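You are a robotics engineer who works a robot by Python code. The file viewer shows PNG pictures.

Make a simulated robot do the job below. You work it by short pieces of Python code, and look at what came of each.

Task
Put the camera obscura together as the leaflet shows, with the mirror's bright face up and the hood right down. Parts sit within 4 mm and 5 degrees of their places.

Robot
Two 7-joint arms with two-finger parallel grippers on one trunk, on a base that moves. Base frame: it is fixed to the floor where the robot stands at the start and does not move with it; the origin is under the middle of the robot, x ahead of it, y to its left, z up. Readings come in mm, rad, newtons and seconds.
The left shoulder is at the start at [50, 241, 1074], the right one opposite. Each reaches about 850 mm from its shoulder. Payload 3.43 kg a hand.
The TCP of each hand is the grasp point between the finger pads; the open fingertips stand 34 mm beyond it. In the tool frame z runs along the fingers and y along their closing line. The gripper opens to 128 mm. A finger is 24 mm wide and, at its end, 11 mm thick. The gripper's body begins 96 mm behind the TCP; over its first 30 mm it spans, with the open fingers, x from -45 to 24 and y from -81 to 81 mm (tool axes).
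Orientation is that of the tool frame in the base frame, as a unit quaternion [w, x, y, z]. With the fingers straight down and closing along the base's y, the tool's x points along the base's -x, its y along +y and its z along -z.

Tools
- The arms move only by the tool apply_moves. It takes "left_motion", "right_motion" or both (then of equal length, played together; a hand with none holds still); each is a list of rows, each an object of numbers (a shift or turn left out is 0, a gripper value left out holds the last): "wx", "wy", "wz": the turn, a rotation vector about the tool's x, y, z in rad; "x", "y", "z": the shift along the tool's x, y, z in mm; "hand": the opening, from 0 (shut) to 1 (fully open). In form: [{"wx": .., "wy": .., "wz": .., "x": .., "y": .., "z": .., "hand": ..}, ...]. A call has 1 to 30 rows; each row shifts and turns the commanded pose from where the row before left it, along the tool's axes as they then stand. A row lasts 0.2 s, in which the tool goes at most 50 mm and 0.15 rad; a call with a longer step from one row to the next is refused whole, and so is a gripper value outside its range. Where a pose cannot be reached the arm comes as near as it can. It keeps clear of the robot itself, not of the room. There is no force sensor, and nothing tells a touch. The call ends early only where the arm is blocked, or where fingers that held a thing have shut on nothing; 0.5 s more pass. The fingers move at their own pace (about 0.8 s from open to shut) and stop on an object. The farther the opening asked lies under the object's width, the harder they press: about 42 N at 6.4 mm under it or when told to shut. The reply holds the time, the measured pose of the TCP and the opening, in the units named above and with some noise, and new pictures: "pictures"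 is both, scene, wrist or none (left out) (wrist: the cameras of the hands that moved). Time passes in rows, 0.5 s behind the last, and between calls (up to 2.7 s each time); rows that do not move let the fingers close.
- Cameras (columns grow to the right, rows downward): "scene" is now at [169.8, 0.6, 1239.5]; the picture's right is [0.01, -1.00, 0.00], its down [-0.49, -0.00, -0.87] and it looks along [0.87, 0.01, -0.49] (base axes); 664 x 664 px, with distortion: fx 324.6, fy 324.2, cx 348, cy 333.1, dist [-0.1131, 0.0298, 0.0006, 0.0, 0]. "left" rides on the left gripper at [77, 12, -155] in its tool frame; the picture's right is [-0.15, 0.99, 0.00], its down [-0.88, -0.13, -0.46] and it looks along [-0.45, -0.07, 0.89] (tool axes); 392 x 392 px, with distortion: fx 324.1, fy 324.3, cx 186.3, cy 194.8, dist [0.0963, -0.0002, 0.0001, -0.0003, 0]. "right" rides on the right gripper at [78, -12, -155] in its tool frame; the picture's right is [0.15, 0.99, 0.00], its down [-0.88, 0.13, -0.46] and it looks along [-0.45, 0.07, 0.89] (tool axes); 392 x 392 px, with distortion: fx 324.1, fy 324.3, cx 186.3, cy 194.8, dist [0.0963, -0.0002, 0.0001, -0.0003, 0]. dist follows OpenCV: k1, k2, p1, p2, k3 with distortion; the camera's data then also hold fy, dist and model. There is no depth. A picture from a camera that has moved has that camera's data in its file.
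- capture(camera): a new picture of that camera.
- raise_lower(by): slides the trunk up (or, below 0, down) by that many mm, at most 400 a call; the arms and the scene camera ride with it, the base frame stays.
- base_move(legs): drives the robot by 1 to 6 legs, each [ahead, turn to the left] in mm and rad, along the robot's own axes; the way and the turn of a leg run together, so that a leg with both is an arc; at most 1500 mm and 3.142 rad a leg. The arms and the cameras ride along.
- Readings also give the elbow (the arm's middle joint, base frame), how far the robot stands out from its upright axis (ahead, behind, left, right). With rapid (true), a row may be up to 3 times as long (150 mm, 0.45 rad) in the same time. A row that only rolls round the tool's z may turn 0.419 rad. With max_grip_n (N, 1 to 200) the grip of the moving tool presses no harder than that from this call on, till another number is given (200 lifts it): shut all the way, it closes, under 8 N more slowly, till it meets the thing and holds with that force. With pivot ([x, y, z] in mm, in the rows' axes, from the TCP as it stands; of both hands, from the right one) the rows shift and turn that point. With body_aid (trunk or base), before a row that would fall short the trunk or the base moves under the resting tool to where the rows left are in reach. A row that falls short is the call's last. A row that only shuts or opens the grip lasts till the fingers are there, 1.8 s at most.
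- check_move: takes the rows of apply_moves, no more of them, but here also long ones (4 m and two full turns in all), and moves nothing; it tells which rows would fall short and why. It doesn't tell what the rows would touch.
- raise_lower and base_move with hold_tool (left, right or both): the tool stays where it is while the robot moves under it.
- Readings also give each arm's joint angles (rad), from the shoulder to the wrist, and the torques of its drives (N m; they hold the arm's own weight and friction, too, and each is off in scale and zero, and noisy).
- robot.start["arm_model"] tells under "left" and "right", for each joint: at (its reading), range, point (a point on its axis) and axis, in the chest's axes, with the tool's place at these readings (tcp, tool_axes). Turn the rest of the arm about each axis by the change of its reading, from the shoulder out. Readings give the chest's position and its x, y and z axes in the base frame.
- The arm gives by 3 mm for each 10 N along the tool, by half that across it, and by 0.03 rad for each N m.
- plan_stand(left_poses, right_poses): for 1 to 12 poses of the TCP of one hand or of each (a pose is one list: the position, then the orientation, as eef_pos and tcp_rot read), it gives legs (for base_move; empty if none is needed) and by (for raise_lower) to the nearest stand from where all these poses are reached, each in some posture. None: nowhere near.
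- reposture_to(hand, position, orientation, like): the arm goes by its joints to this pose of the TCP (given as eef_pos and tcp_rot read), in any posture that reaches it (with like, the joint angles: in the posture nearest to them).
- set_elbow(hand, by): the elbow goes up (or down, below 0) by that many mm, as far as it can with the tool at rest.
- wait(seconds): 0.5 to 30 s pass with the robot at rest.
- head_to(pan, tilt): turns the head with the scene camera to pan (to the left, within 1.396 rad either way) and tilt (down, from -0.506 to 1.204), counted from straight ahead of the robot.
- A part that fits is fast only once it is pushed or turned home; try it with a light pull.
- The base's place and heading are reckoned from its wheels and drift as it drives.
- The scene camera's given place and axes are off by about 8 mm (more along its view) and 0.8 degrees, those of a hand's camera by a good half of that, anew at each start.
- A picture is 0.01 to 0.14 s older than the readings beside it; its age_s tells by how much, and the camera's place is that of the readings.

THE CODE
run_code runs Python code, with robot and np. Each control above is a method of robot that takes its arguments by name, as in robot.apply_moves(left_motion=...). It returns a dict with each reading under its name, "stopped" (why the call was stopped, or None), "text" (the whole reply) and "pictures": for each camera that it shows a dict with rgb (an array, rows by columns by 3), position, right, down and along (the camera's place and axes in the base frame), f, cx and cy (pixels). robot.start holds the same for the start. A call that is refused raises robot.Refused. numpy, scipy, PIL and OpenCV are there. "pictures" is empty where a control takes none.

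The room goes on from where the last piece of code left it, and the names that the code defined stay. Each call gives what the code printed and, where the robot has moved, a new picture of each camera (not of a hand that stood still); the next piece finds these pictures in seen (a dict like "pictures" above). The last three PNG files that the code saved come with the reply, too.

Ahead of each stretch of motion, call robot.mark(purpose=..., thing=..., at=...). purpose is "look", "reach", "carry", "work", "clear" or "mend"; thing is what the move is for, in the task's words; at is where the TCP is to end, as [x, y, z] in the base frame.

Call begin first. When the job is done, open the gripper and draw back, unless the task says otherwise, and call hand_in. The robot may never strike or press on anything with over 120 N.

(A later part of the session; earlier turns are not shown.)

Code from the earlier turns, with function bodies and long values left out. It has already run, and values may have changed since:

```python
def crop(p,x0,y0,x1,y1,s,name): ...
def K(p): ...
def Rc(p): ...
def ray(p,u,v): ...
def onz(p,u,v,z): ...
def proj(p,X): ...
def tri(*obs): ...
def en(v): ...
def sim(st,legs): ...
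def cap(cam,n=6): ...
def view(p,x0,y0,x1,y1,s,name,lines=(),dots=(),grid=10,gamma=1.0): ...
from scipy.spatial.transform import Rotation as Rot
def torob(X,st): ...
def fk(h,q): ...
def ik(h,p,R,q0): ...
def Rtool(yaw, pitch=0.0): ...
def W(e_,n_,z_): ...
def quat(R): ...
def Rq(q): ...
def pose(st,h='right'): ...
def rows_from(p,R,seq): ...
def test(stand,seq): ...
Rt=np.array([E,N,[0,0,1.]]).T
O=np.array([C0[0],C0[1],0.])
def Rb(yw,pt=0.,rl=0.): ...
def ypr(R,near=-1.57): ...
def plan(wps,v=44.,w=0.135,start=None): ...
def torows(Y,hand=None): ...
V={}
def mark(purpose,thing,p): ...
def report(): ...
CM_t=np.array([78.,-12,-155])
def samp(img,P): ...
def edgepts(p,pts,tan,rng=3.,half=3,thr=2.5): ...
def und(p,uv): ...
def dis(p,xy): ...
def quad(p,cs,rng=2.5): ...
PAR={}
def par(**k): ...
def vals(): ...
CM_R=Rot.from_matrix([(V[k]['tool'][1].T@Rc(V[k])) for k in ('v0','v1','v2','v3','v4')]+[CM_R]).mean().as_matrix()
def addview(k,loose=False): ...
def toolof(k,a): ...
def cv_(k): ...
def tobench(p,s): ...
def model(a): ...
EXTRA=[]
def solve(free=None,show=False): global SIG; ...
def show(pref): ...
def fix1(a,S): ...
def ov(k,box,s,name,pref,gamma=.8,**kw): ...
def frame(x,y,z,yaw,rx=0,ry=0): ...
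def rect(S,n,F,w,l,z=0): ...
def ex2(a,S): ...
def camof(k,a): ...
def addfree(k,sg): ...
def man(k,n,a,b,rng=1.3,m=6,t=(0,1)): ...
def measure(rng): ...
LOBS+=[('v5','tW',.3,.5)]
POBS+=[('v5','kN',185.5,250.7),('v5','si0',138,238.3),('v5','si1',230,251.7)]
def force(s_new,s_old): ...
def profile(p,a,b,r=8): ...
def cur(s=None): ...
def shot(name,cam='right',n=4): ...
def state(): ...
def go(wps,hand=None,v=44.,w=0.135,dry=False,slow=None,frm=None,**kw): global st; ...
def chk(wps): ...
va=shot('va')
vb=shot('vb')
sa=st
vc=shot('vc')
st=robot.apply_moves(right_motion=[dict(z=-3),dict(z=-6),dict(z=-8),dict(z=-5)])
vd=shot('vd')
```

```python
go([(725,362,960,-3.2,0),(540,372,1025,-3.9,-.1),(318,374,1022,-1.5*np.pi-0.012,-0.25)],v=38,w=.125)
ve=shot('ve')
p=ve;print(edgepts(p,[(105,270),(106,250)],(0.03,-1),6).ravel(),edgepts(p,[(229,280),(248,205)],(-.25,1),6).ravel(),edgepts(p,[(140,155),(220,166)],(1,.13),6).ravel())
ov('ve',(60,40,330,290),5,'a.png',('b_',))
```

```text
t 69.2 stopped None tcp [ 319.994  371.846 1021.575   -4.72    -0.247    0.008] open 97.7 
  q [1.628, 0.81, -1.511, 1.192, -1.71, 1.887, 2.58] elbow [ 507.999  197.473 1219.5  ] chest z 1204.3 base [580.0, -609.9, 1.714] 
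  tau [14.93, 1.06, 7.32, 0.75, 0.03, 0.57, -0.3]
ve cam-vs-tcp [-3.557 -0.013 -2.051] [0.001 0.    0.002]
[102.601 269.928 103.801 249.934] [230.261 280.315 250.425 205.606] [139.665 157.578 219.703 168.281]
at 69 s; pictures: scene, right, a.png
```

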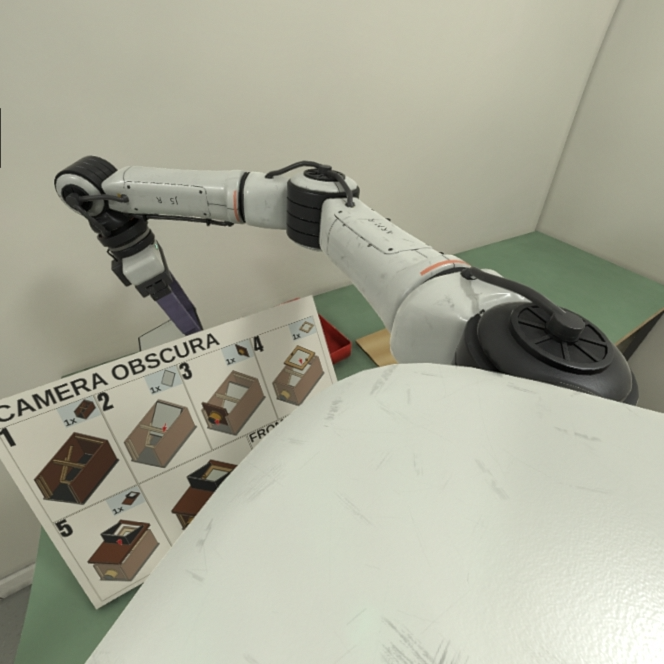

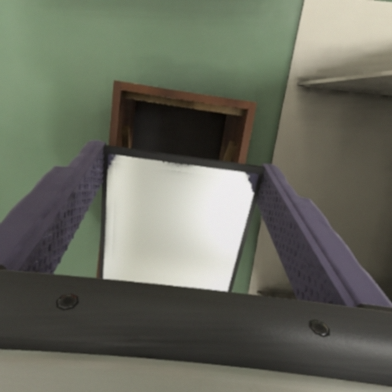

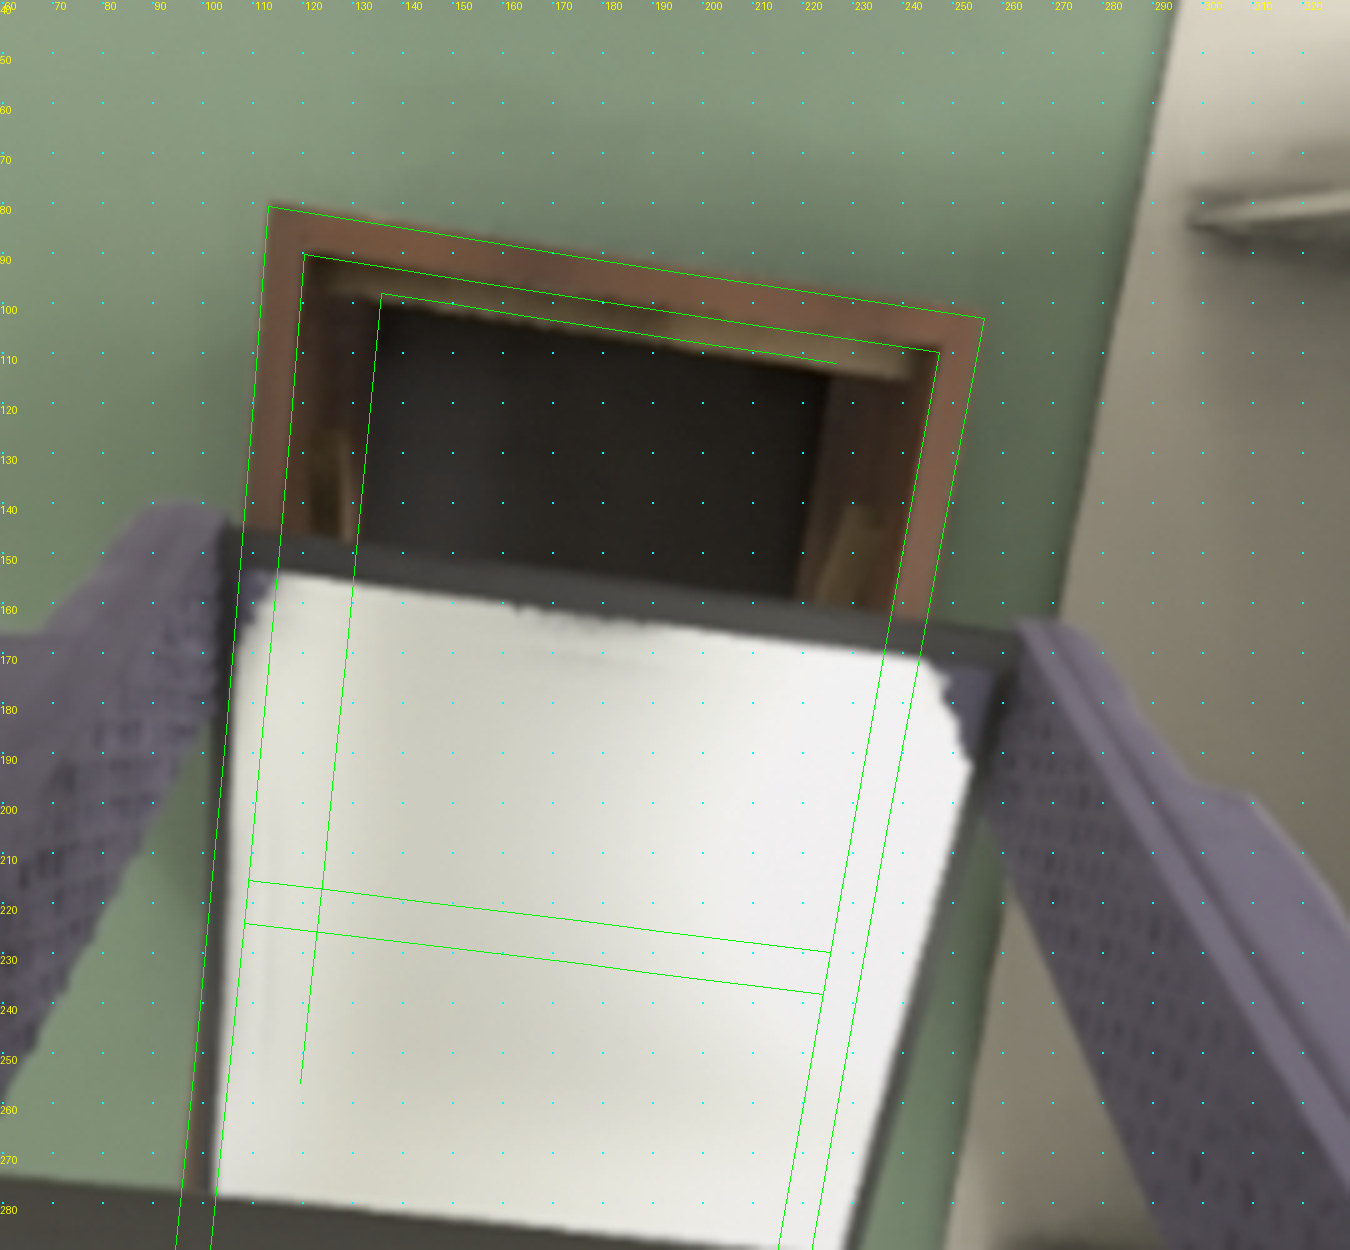

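```python
for n in PAR:
    if n[0]=='v' and n[-2:] in('_0','_1','_2'): PAR[n][2]=.7
_add=addview
def addview(k,loose=False):
    _add(k,loose)
    if not loose:
        for i in range(3): PAR[f'{k}_{i}'][2]=.7
par(rx=(-35,10),rz=(-17,10),ra=(np.pi/4,.02),rw=(6,1.5),rt=(4,1.5),rL=(112,10),rg=(10,3),ru=(38,10),rs=(4,1.5),lz=(7,3),lw=(6,2),
    gx=(11,3),gy=(0,.5),gz=(25.5,3),gyaw=(0,.01),grx=(0,.003),gry=(0,.004))
PAR['mW'][1:]=[97.8,.25]
def railf(a):
    B=frame(a['bx'],a['by'],a['bz'],a['byaw']);c,s=np.cos(a['ra']),np.sin(a['ra'])
    return lambda *P: B(*[(a['rx']-d*c-h*s,y,a['rz']-d*s+h*c) for d,y,h in P])   # d down the slope, h above the rail
HELD=['ve']
def ex3(a,S):
    G=railf(a);i=a['bW']/2-a['bt'];B=frame(a['bx'],a['by'],a['bz'],a['byaw'])
    S['r_top']=G((0,i,0));S['r_topn']=G((0,-i,0));S['r_wall']=G((0,i,0),(a['rL'],i,0));S['r_low']=G((0,i-a['rw'],-a['rt']),(a['rL'],i-a['rw'],-a['rt']));S['r_lowp']=S['r_low'][:1]
    S['r_lown']=G((0,-i+a['rw'],-a['rt']),(a['rL'],-i+a['rw'],-a['rt']));S['r_lownp']=S['r_lown'][:1]
    S['r_up']=G((a['ru'],i,a['rg']),(a['rL'],i,a['rg']))
    for n,d,h in (('r_s1',a['rL']+a['rs'],a['rg']),('r_s2',a['rL'],a['rg']),('r_s3',a['rL'],-a['rt'])): S[n]=G((d,-i,h),(d,i,h))
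    for n,x in (('l_r0',-a['bt']),('l_r1',-a['bt']-a['lw']),('l_f1',a['br']+a['lw'])): S[n]=B((x,-i,-a['lz']),(x,i,-a['lz']))
    for k in HELD:
        t,R=toolof(k,a);F=frame(a['gx'],a['gy'],a['gz'],a['gyaw'],a['grx'],a['gry']);b=(a['mL']-a['ml'])/2;T=lambda *P:F(*P)@R.T+t
        for n,s_ in (('L',-1),('R',1)):
            S[f'h{k}i{n}']=T((-b,s_*a['mw']/2,0),(b-a['mL'],s_*a['mw']/2,0));S[f'h{k}o{n}']=T((0,s_*a['mW']/2,0),(-a['mL'],s_*a['mW']/2,0))
        S[f'h{k}iT']=T((-b,-a['mw']/2,0),(-b,a['mw']/2,0));S[f'h{k}bT']=T((0,-a['mW']/2,a['mt']),(0,a['mW']/2,a['mt']))
EXTRA.append(ex3)
LOBS+=[('ve','b_ro',.1,.9),('ve','b_ri',.1,.9),('ve','b_fo',.77,.97),('ve','b_no',.77,.97),('ve','b_fi',.8,.97),('ve','b_ni',.8,.97),('ve','b_fo',.2,.35),('v9','tN',.03,.45),('v9','tW',.03,.2),('v8','tW',.15,.5),('v8','tS',.9,.98),('v6','tW',.3,.45)]
POBS+=[('v1','r_top',159,195.7),('v2','r_top',232,157.7),('v1','r_lowp',154.2,191),('ve','r_lowp',129.5,125),('ve','r_lownp',228.5,140),('v8','kN',186.5,224),('v6','kN',190,269.5)]
man('v1','r_wall',(162,193.8),(175,186),m=3);man('v1','r_low',(158,188.8),(192,167.5));man('v1','r_up',(192,180.3),(201,174.7),m=2);man('v1','r_up',(216,165.5),(219,163.7),0,m=2)
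man('v2','r_wall',(234.3,126),(232.2,154),m=3);man('v2','r_low',(229.5,88),(224.2,155));man('v2','r_up',(239.5,89),(238.4,101),m=2);man('v2','r_up',(242.3,48),(241.3,63),m=2)
man('v2','r_s1',(150,26.2),(235,41.3),1.5);man('v2','r_s2',(152,32),(230,45.5),2);man('v2','r_s3',(152,42),(227,55),1.5);man('v2','r_lown',(142,74),(133.5,138),2)
man('v1','r_s1',(215,113),(221.3,156),1.5)
man('ve','hveiL',(105.5,200),(102.6,272));man('ve','hveiR',(252,200),(230,281));man('ve','hveiT',(120,155),(238,170.5));man('ve','hveoR',(253,211),(233,284),1.5);man('ve','hvebT',(135,147.3),(215,158.3),1.5)
for rng in (2,2):
    measure(rng);solve(show=True)
show(('c','b','m','rx','rz','ra','rw','rt','rL','rg','rs','l','g','tz','ve','p'))
ov('v1',(95,65,295,225),6,'a.png',('r_','l_'),gamma=.6);ov('v2',(100,0,290,210),6,'b.png',('r_','l_'),gamma=.6);ov('ve',(60,40,330,290),5,'c.png',('r_','l_','hve'),gamma=.6)
```

```text
few ve hvebT 5
rms 0.24715855282902563 [('ve', 'b_ri', [0.7, -2.0, -0.0, 0.1, -0.1, -0.4, -0.2, -0.0]), ('v5', 'miE', [0.0, -0.1, -0.1, -0.0, -0.0, 2.6]), ('v1', 'r_up', [0.8, 0.5]), ('v1', 'r_top', [-0.9, 0.0])]
rms 0.23297505117903192 [('v5', 'miE', [0.0, -0.1, -0.1, -0.0, -0.0, 2.6]), ('v1', 'r_up', [0.7, 0.5]), ('v1', 'r_top', [-0.9, 0.0])]
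{'cx': (2.505, 0.644), 'cy': (1.236, 0.506), 'cz': (-2.397, 1.162), 'ca': (-0.004, 0.002), 'cb': (0.006, 0.002), 'cc': (0.008, 0.002), 'bx': (379.756, 0.655), 'by': (374.633, 0.492), 'bz': (930.358, 1.812), 'byaw': (-0.012, 0.003), 'bL': (189.327, 1.192), 'bW': (111.134, 0.695), 'bt': (5.907, 0.089), 'bf': (-114.037, 0.698), 'br': (-106.411, 0.654), 'bH': (103.313, 1.091), 'p1': (4.912, 1.11), 'p2': (14.412, 2.221), 'p3': (20.412, 2.221), 'pw': (5.113, 0.632), 'mx': (743.708, 0.373), 'my': (220.515, 0.532), 'mz': (831.554, 1.282), 'myaw': (0.022, 0.003), 'mw': (92.231, 0.248), 'ml': (110.423, 0.344), 'mW': (97.861, 0.222), 'mL': (116.962, 0.353), 'tz': (826.205, 1.336), 'mt': (5.014, 0.566), 've_0': (-0.212, 0.574), 've_1': (-0.035, 0.518), 've_2': (-0.041, 0.531), 've_3': (-0.0, 0.001), 've_4': (0.0, 0.001), 've_5': (-0.0, 0.001), 'rx': (-35.985, 0.458), 'rz': (-18.618, 0.769), 'ra': (0.752, 0.009), 'rw': (6.555, 0.177), 'rt': (5.107, 0.639), 'rL': (112.479, 1.141), 'rg': (7.858, 0.688), 'rs': (5.904, 0.328), 'lz': (7.0, 3.0), 'lw': (6.0, 2.0), 'gx': (10.98, 0.518), 'gy': (0.193, 0.237), 'gz': (25.775, 1.231), 'gyaw': (0.003, 0.003), 'grx': (-0.0, 0.003), 'gry': (0.001, 0.004)}
at 69 s; pictures: a.png, b.png, c.png
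```

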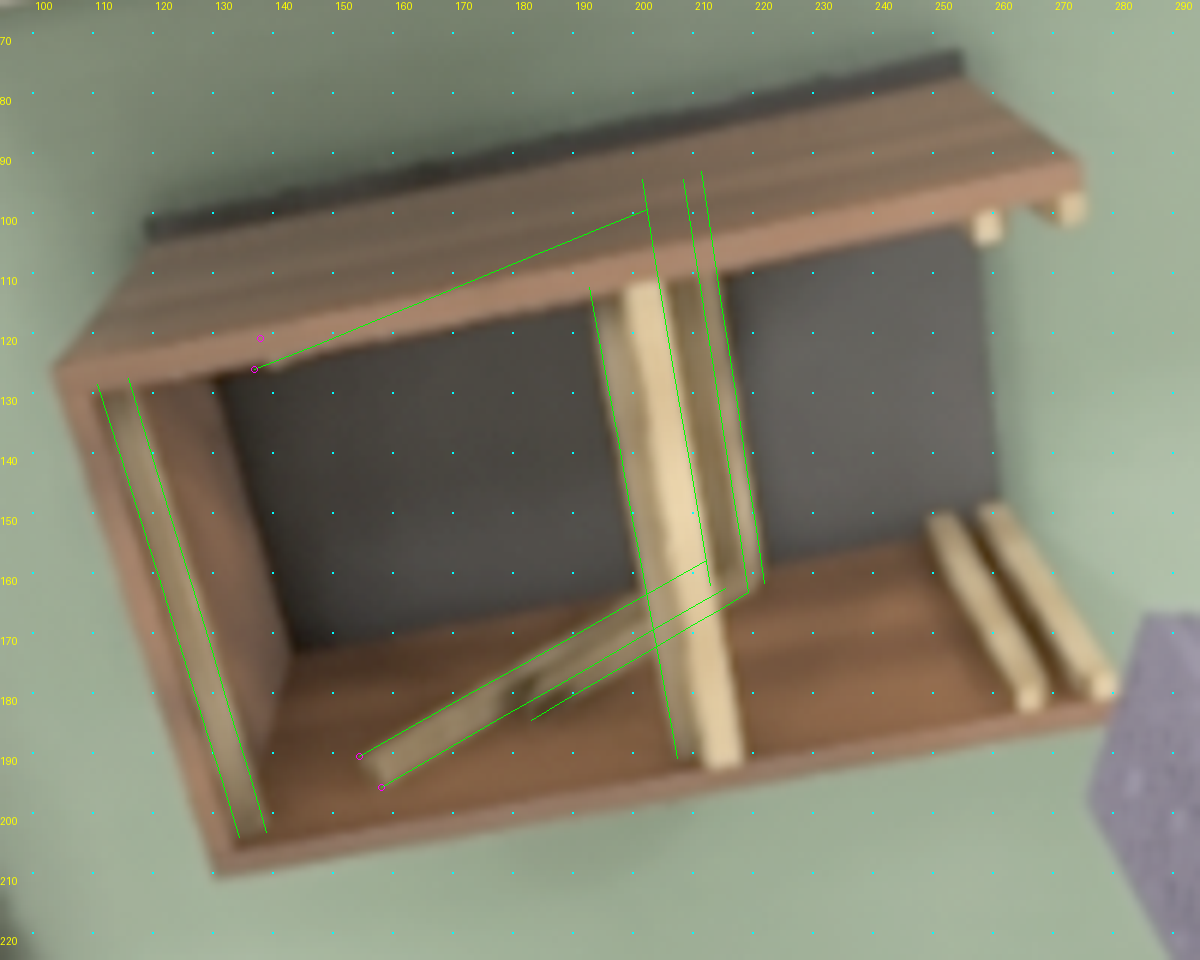

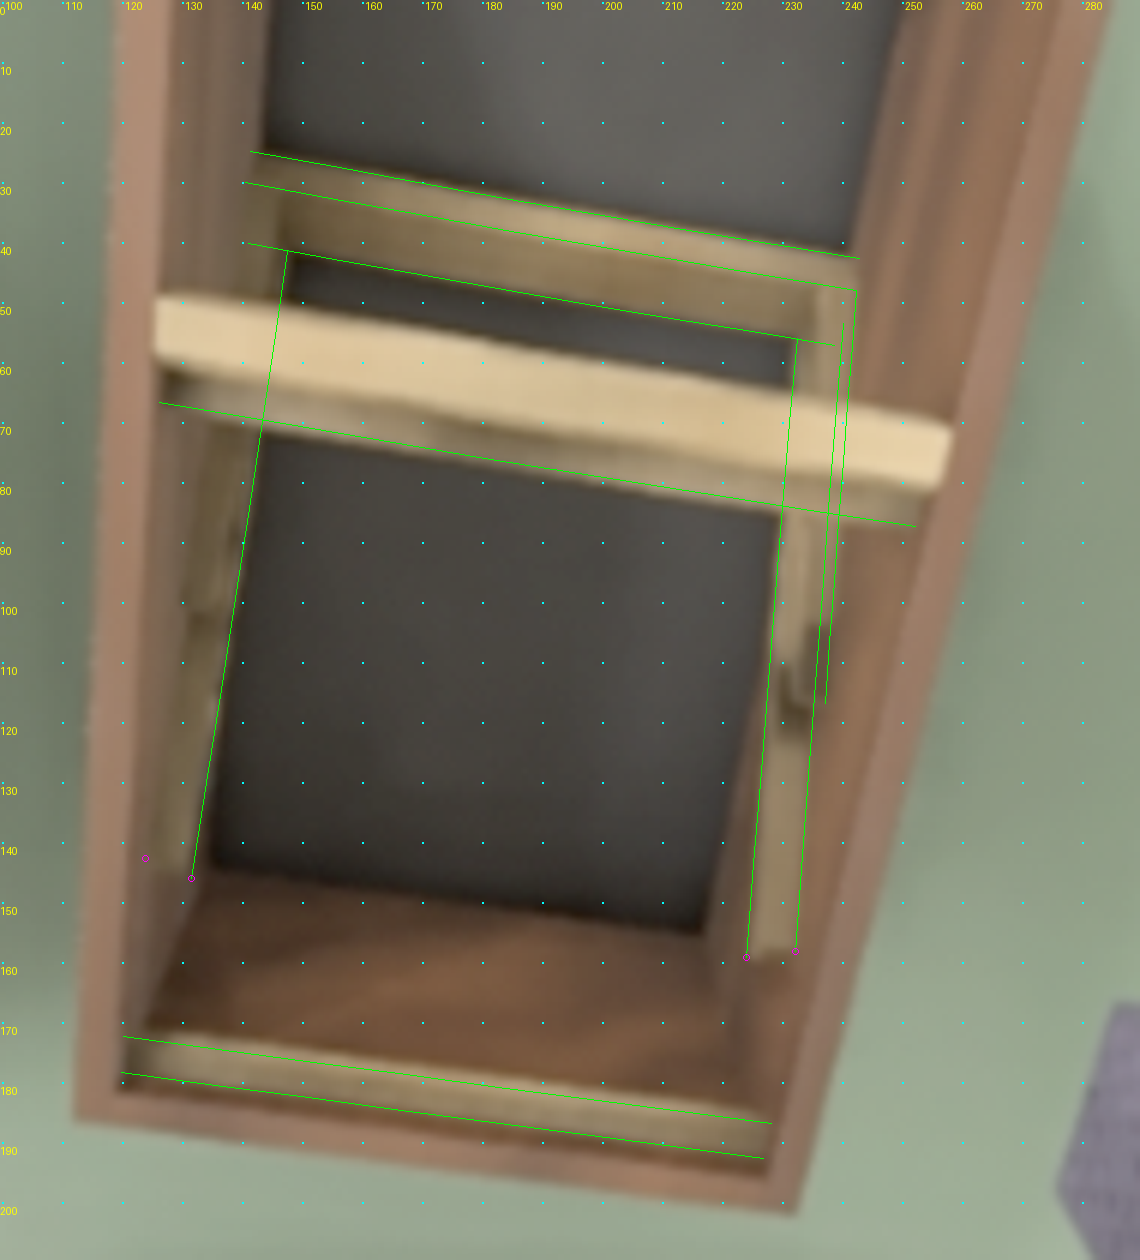

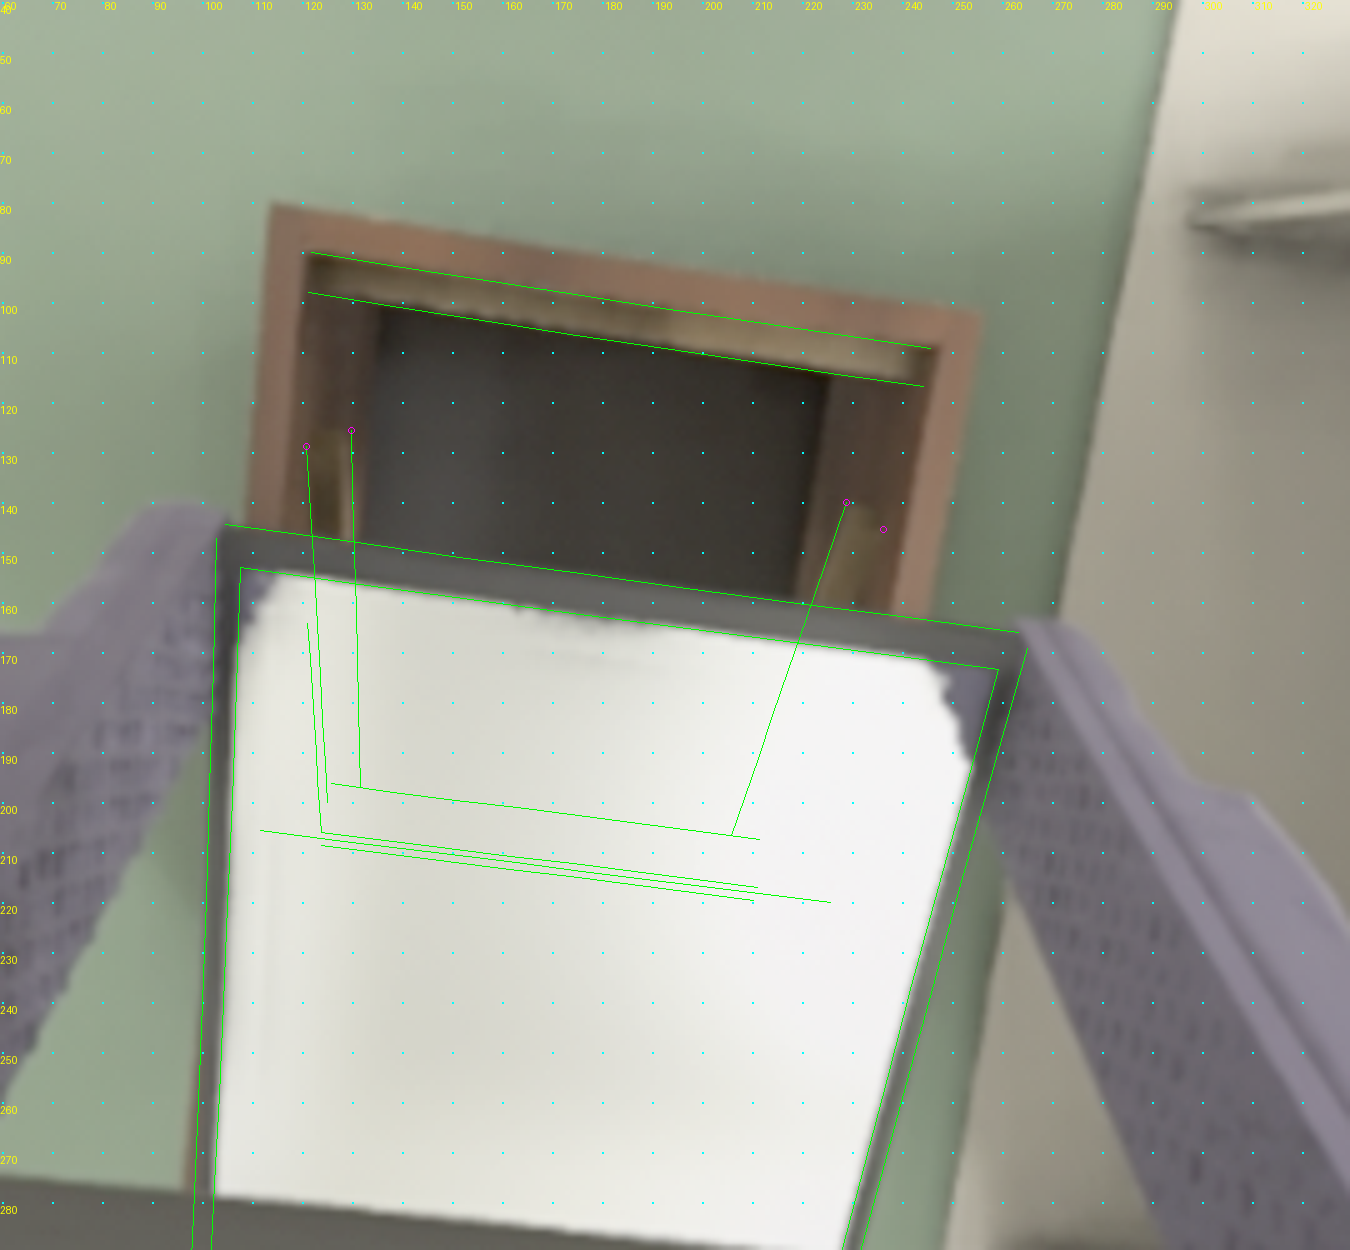

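```python
PAR['ra']=[np.pi/4,np.pi/4,.003];measure(2);solve(show=True);show(('b','rx','rz','ra','rw','rt','rL','rg','rs','g'))
def boxf(a=None):
    a=a or vals();return frame(a['bx'],a['by'],a['bz'],a['byaw'])
def mirpose(x,z,pitch,y=0):
    a=vals();F=frame(a['gx'],a['gy'],a['gz'],a['gyaw'],a['grx'],a['gry']);low=F((-a['mL'],0,a['mt']))[0]
    R=Rb(-1.5*np.pi+a['byaw'],-pitch)@F.R.T;return np.r_[boxf()((x,y,z))[0]-R@low,ypr(R,-4.7)]
def mirnow(k):
    a=vals();t,R=toolof(k,a);F=frame(a['gx'],a['gy'],a['gz'],a['gyaw'],a['grx'],a['gry']);B=boxf()
    P=(np.r_[F(*[(x,y*a['mW']/2,a['mt']) for x in (-a['mL'],0) for y in (-1,1)]),[[-12,-55,34],[-12,55,34]]]@R.T+t-B.t)@B.R
    d=P[:,[0,2]]-[a['rx'],a['rz']];print('half inner',a['bW']/2-a['bt'],'\n x y z | d h\n',np.c_[P,-(d[:,0]+d[:,1])*.7071,(d[:,1]-d[:,0])*.7071])
t=mirpose(-55,5,0.68);print(t)
go([t],v=22,w=.1)
vf=shot('vf');HELD.append('vf');mirnow('vf')
ov('vf',(60,110,300,300),6,'a.png',('b_',),gamma=.6)
```

```text
rms 0.24703858173599594 [('v5', 'miE', [-0.0, -0.1, -0.1, -0.0, -0.0, 2.6]), ('v1', 'r_up', [0.9, 0.8]), ('v1', 'r_up', [0.8, 0.9]), ('v1', 'r_top', [-0.9, 0.3])]
{'bx': (379.89, 0.654), 'by': (374.586, 0.493), 'bz': (929.995, 1.82), 'byaw': (-0.012, 0.003), 'bL': (189.379, 1.195), 'bW': (111.23, 0.698), 'bt': (5.899, 0.09), 'bf': (-114.093, 0.7), 'br': (-106.463, 0.656), 'bH': (103.43, 1.096), 'rx': (-36.029, 0.476), 'rz': (-17.925, 0.755), 'ra': (0.781, 0.004), 'rw': (6.589, 0.18), 'rt': (4.657, 0.628), 'rL': (115.043, 0.965), 'rg': (8.373, 0.681), 'rs': (5.969, 0.351), 'gx': (10.935, 0.519), 'gy': (0.218, 0.237), 'gz': (25.879, 1.235), 'gyaw': (0.003, 0.003), 'grx': (-0.0, 0.003), 'gry': (0.001, 0.004)}
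[ 387.929  374.675 1025.717   -4.721   -0.679   -0.002]
t 70.9 stopped None tcp [ 386.058  373.853 1026.973   -4.726   -0.684   -0.006] open 97.7 
  q [1.834, 0.675, -2.072, 1.089, -1.607, 1.955, 2.525] elbow [ 474.274  194.879 1264.   ] chest z 1204.1 base [580.0, -609.9, 1.714] 
  tau [14.75, -0.65, 5.75, -0.95, -0.28, 0.92, -0.31]
vf cam-vs-tcp [-0.578 -1.094  1.146] [-0.001 -0.001  0.   ]
half inner 49.7162043761753 
 x y z | d h
 [[ -56.111   48.298    5.854   -2.614   31.014]
 [ -56.813  -49.559    6.106   -2.296   31.689]
 [  34.522   47.839   79.809 -118.994   19.221]
 [  33.82   -50.018   80.061 -118.676   19.896]
 [  18.622   54.132   62.8    -95.725   18.437]
 [  18.073  -55.866   63.28   -95.676   19.164]]
at 71 s; pictures: scene, right, a.png
```

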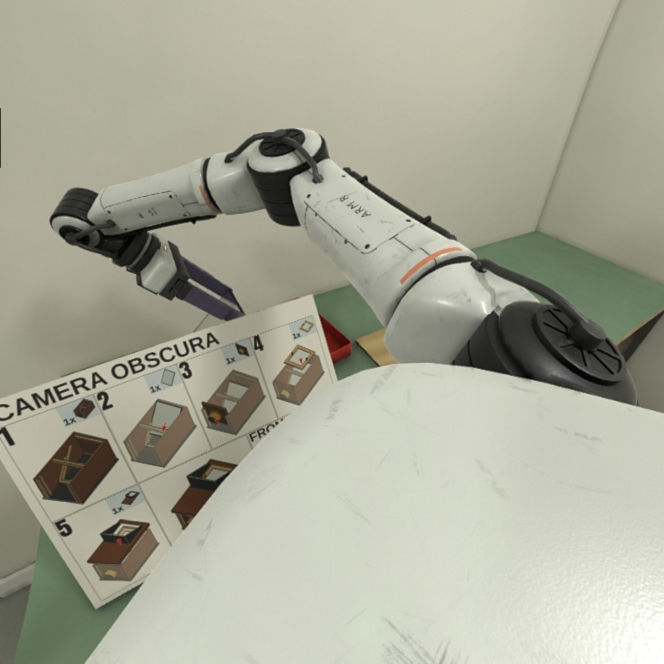

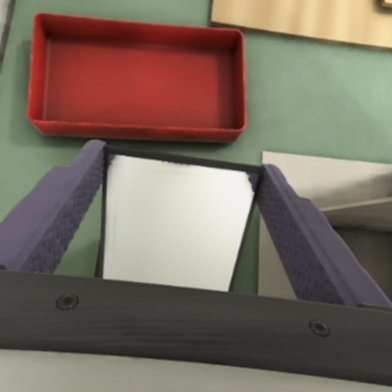

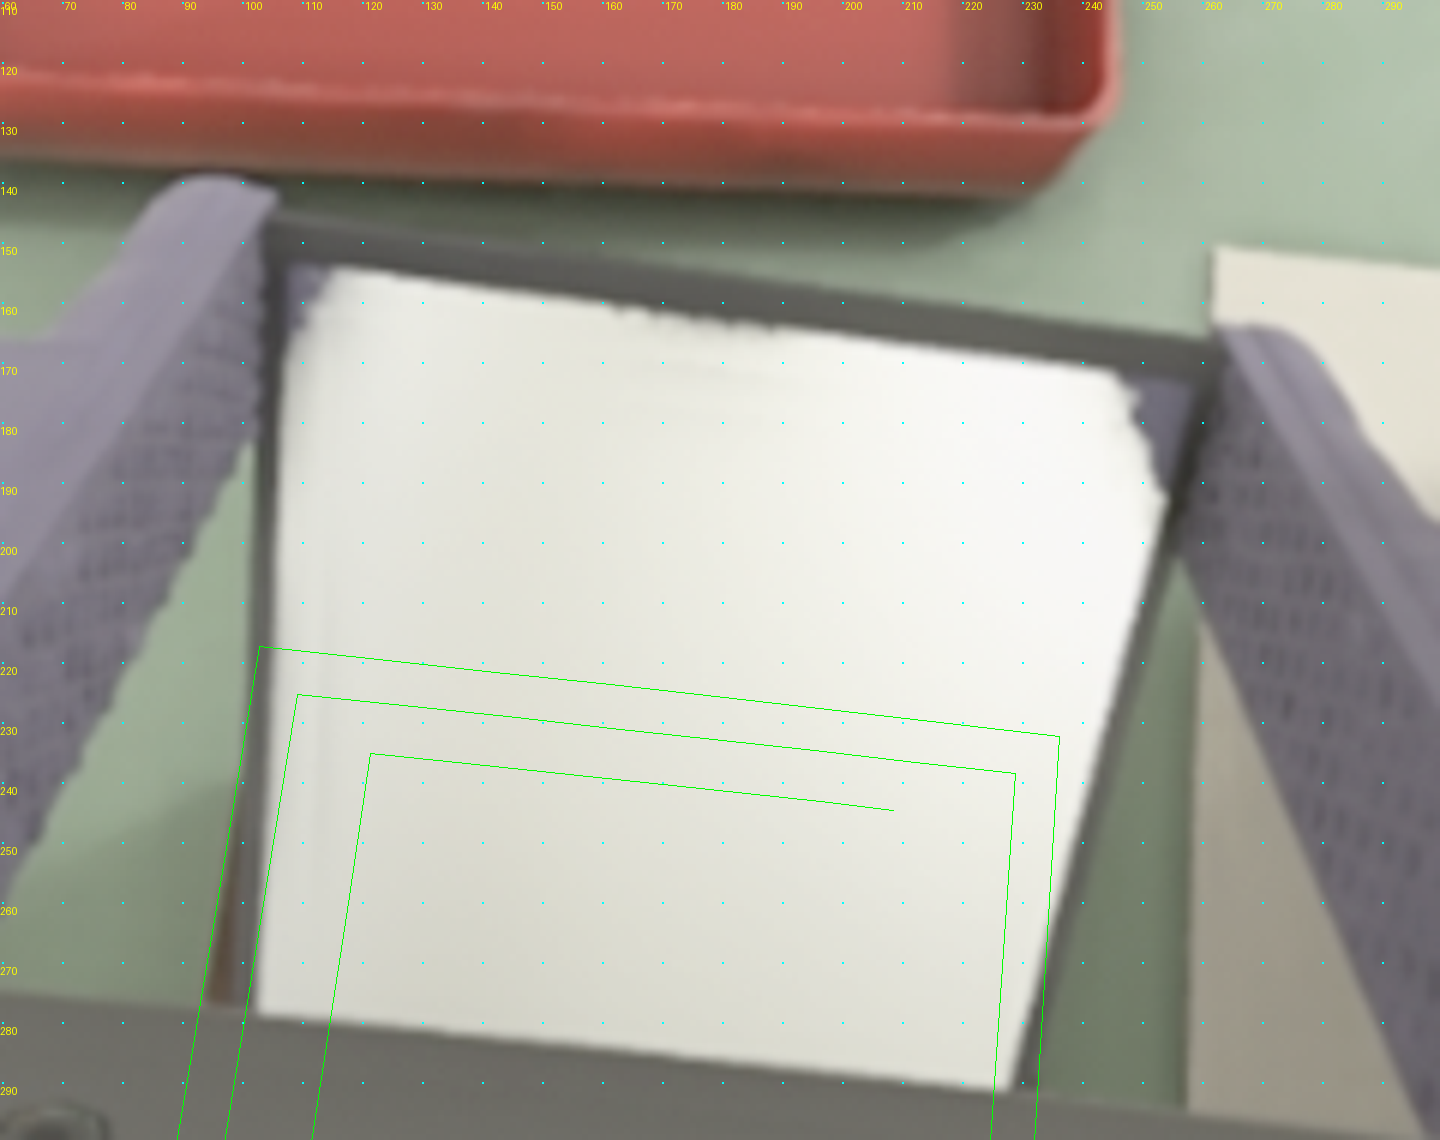

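```python
man('vf','b_fo',(97,255),(94,273),1.3,m=5)
measure(2);solve();show(('vf','by'));mirnow('vf')
def est(k):
    t,R=toolof(k,vals());return np.r_[t,ypr(R,near=-2.6-V[k]['st']['right_joint angles'][6])]
sa=st
go([mirpose(-54,-14,0.74)],v=6,w=.05,frm=est('vf'));print(force(st,sa))
vg=shot('vg');HELD.append('vg');mirnow('vg')
def held(p): print(edgepts(p,[(105,270),(106,250)],(0.03,-1),6).ravel(),edgepts(p,[(229,280),(248,205)],(-.25,1),6).ravel(),edgepts(p,[(140,155),(220,166)],(1,.13),6).ravel())
held(vg)
ov('vg',(60,110,300,300),6,'a.png',('b_',),gamma=.6);view(vg,60,110,300,300,6,'b.png',gamma=.6)
```

```text
{'by': (374.475, 0.409), 'byaw': (-0.012, 0.003), 'vf_0': (0.002, 0.7), 'vf_1': (0.199, 0.477), 'vf_2': (0.033, 0.695), 'vf_3': (0.0, 0.001), 'vf_4': (0.0, 0.001), 'vf_5': (-0.0, 0.001)}
half inner 49.671426332193 
 x y z | d h
 [[ -56.055   48.632    5.636   -2.473   30.832]
 [ -56.752  -49.226    5.867   -2.144   31.488]
 [  34.579   48.162   79.591 -118.854   19.039]
 [  33.882  -49.696   79.822 -118.525   19.695]
 [  18.667   54.45    62.593  -95.584   18.27 ]
 [  18.145  -55.548   63.064  -95.548   18.973]]
t 72.2 stopped None tcp [ 383.842  375.197 1010.669   -4.717   -0.736   -0.007] open 97.7 
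  q [1.787, 0.635, -2.089, 1.051, -1.627, 1.948, 2.524] elbow [ 458.514  196.834 1249.6  ] chest z 1204.1 base [580.0, -609.9, 1.714] 
  tau [15.34, -0.88, 5.51, -1.22, -0.28, 0.93, -0.31]
[ 0.148 -0.102 -0.462]
vg cam-vs-tcp [-2.338 -1.953 -1.061] [-0.003 -0.001  0.001]
half inner 49.671426332193 
 x y z | d h
 [[ -53.878   49.151  -13.873    9.782   15.498]
 [ -53.737  -48.709  -13.576    9.472   15.609]
 [  32.781   49.514   64.703 -107.056    9.783]
 [  32.922  -48.346   65.    -107.366    9.893]
 [  17.722   55.653   46.893  -83.814    7.837]
 [  18.13   -54.345   47.452  -84.498    7.944]]
[102.701 269.931 103.801 249.934] [230.261 280.315 250.328 205.582] [139.665 157.578 219.703 168.281]
at 72 s; pictures: scene, right, a.png, b.png
```

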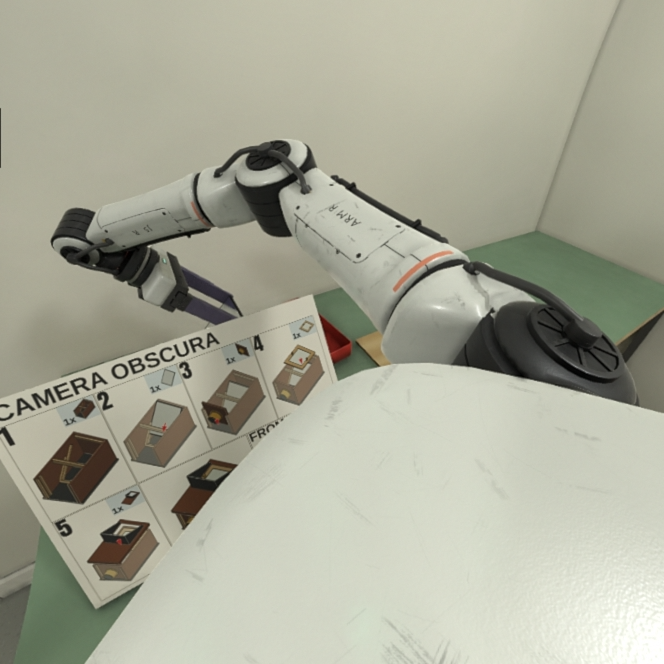

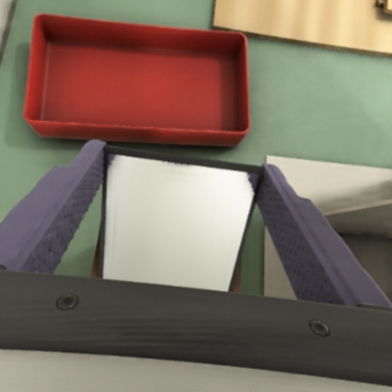

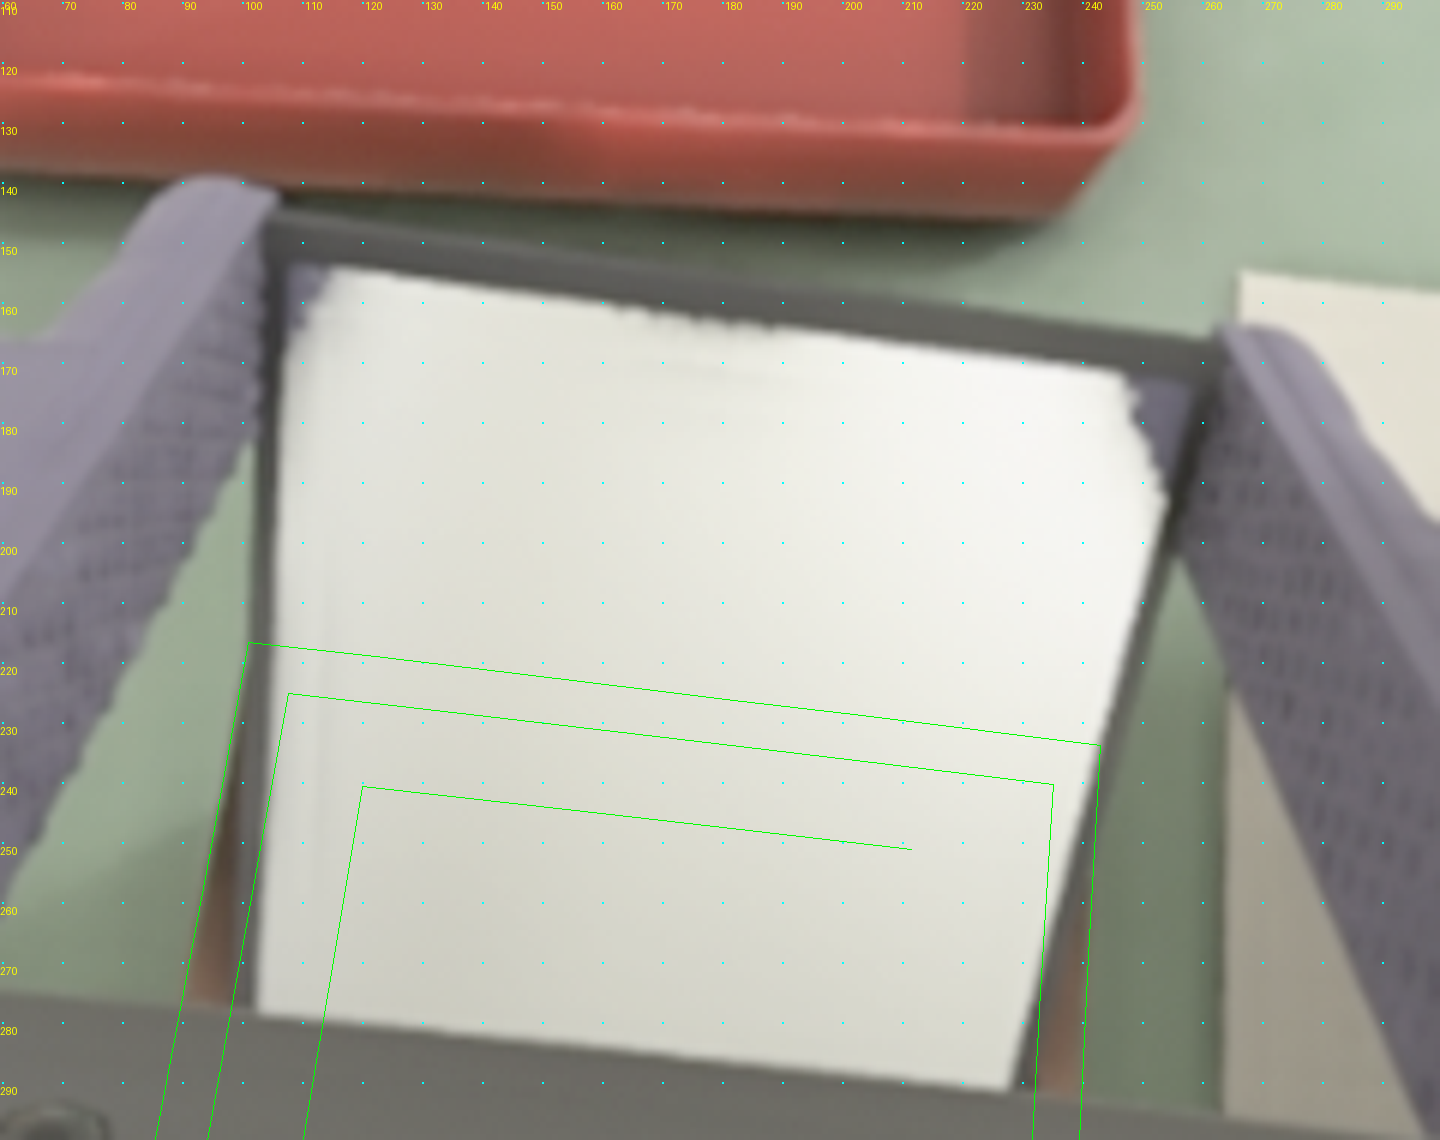

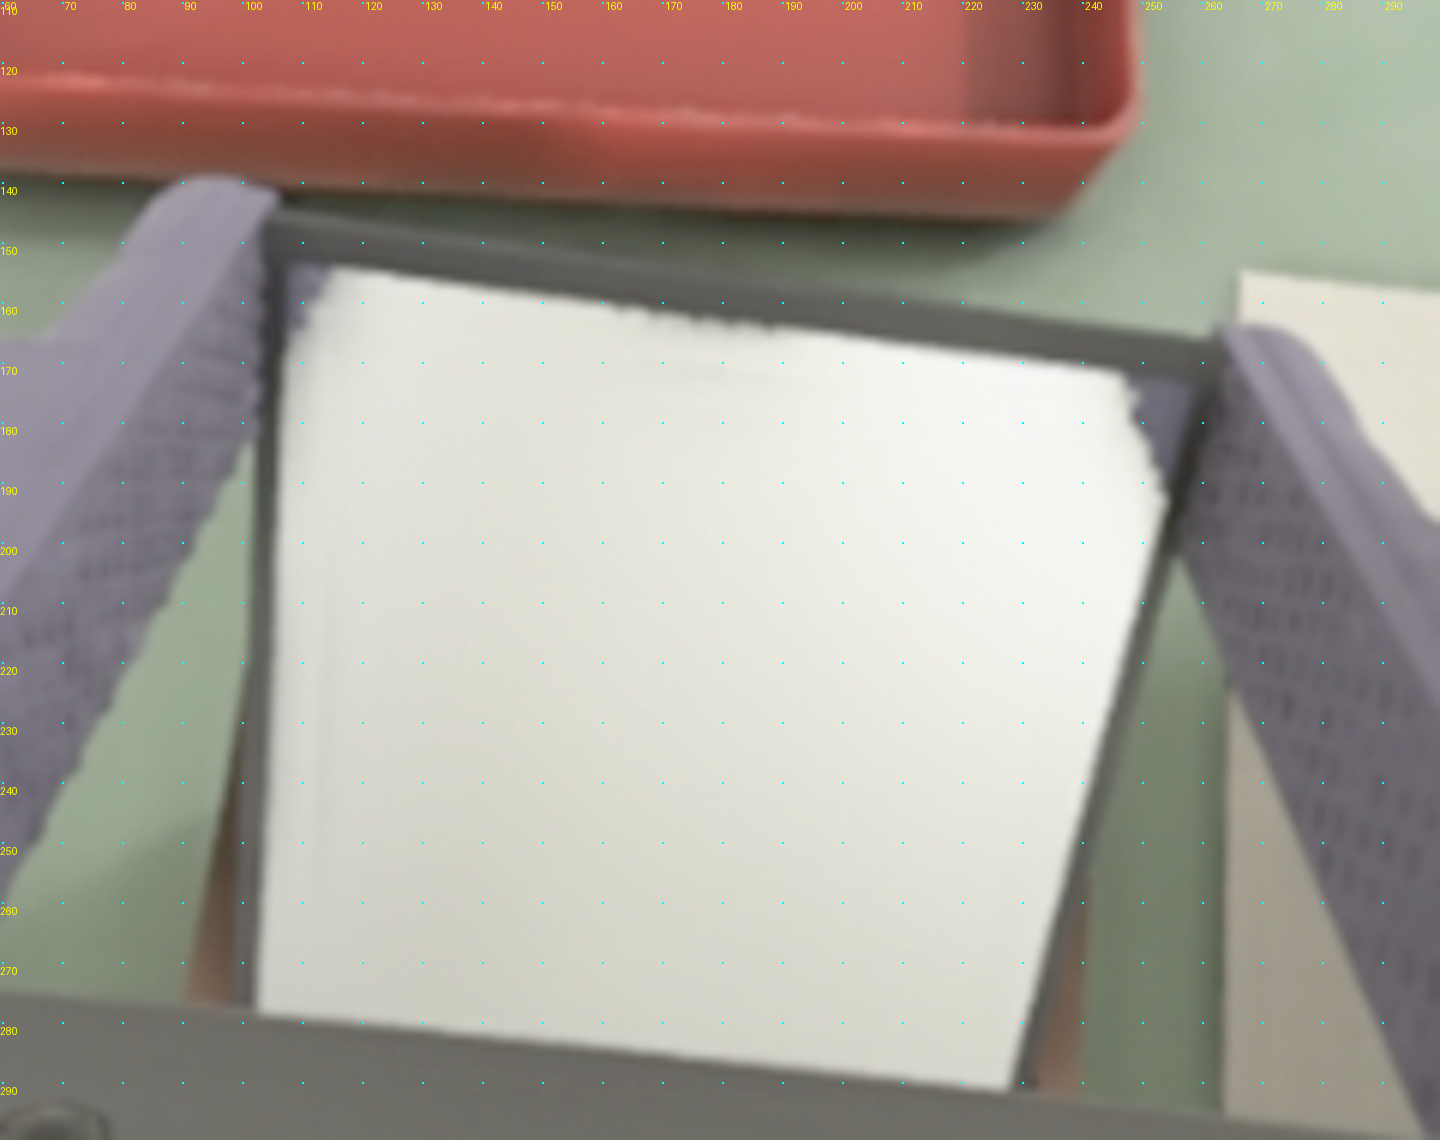

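```python
man('vg','b_fo',(99,230),(90.8,273),1.3,m=6);man('vg','b_no',(240.7,260),(239.2,288),1.3,m=5)
measure(2);solve();show(('vg','by','bz','bW'));mirnow('vg')
def railpose(d,h,pitch=np.pi/4,y=0):
    a=vals();return mirpose(a['rx']-(d+h)*.7071,a['rz']+(h-d)*.7071,pitch,y)
sa=st
go([railpose(22,2,0.79),railpose(30,-0.3,0.79)],v=6,w=.05,frm=est('vg'));print(force(st,sa))
vh=shot('vh');HELD.append('vh');mirnow('vh');held(vh)
ov('vh',(60,110,300,300),6,'a.png',('b_',),gamma=.6)
```

```text
{'by': (374.516, 0.353), 'bz': (929.586, 1.678), 'byaw': (-0.012, 0.003), 'bW': (111.261, 0.662), 'vg_0': (0.0, 0.7), 'vg_1': (0.01, 0.403), 'vg_2': (0.491, 0.559), 'vg_3': (-0.0, 0.001), 'vg_4': (0.0, 0.001), 'vg_5': (0.0, 0.001)}
half inner 49.74637163906883 
 x y z | d h
 [[ -53.964   49.117  -12.687    8.968   16.35 ]
 [ -53.814  -48.746  -12.389    8.651   16.455]
 [  32.703   49.49    65.886 -107.873   10.627]
 [  32.853  -48.374   66.185 -108.19    10.732]
 [  17.583   55.621   48.035  -84.559    8.696]
 [  18.     -54.377   48.596  -85.25     8.798]]
t 73.7 stopped None tcp [374.118 374.326 986.754  -4.718  -0.785  -0.006] open 97.7 
  q [1.717, 0.567, -2.103, 0.976, -1.637, 1.936, 2.531] elbow [ 434.775  197.076 1236.8  ] chest z 1204.1 base [580.0, -609.9, 1.714] 
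  tau [16.27, -0.27, 4.97, -1.1, -0.38, 0.98, -0.29]
[-0.564 -0.333 -0.394]
vh cam-vs-tcp [-0.928 -1.652 -0.691] [-0.001 -0.001  0.001]
half inner 49.74637163906883 
 x y z | d h
 [[-58.9    48.263 -39.789  31.622   0.677]
 [-58.878 -49.601 -39.57   31.452   0.816]
 [ 23.786  48.467  42.964 -85.36    0.724]
 [ 23.808 -49.397  43.183 -85.53    0.863]
 [  9.572  54.631  24.395 -62.178  -2.355]
 [  9.834 -55.368  24.878 -62.705  -2.199]]
[107.499 270.075 104.301 249.949] [229.97  280.243 250.328 205.582] [139.665 157.578 219.703 168.281]
at 74 s; pictures: scene, right, a.png
```

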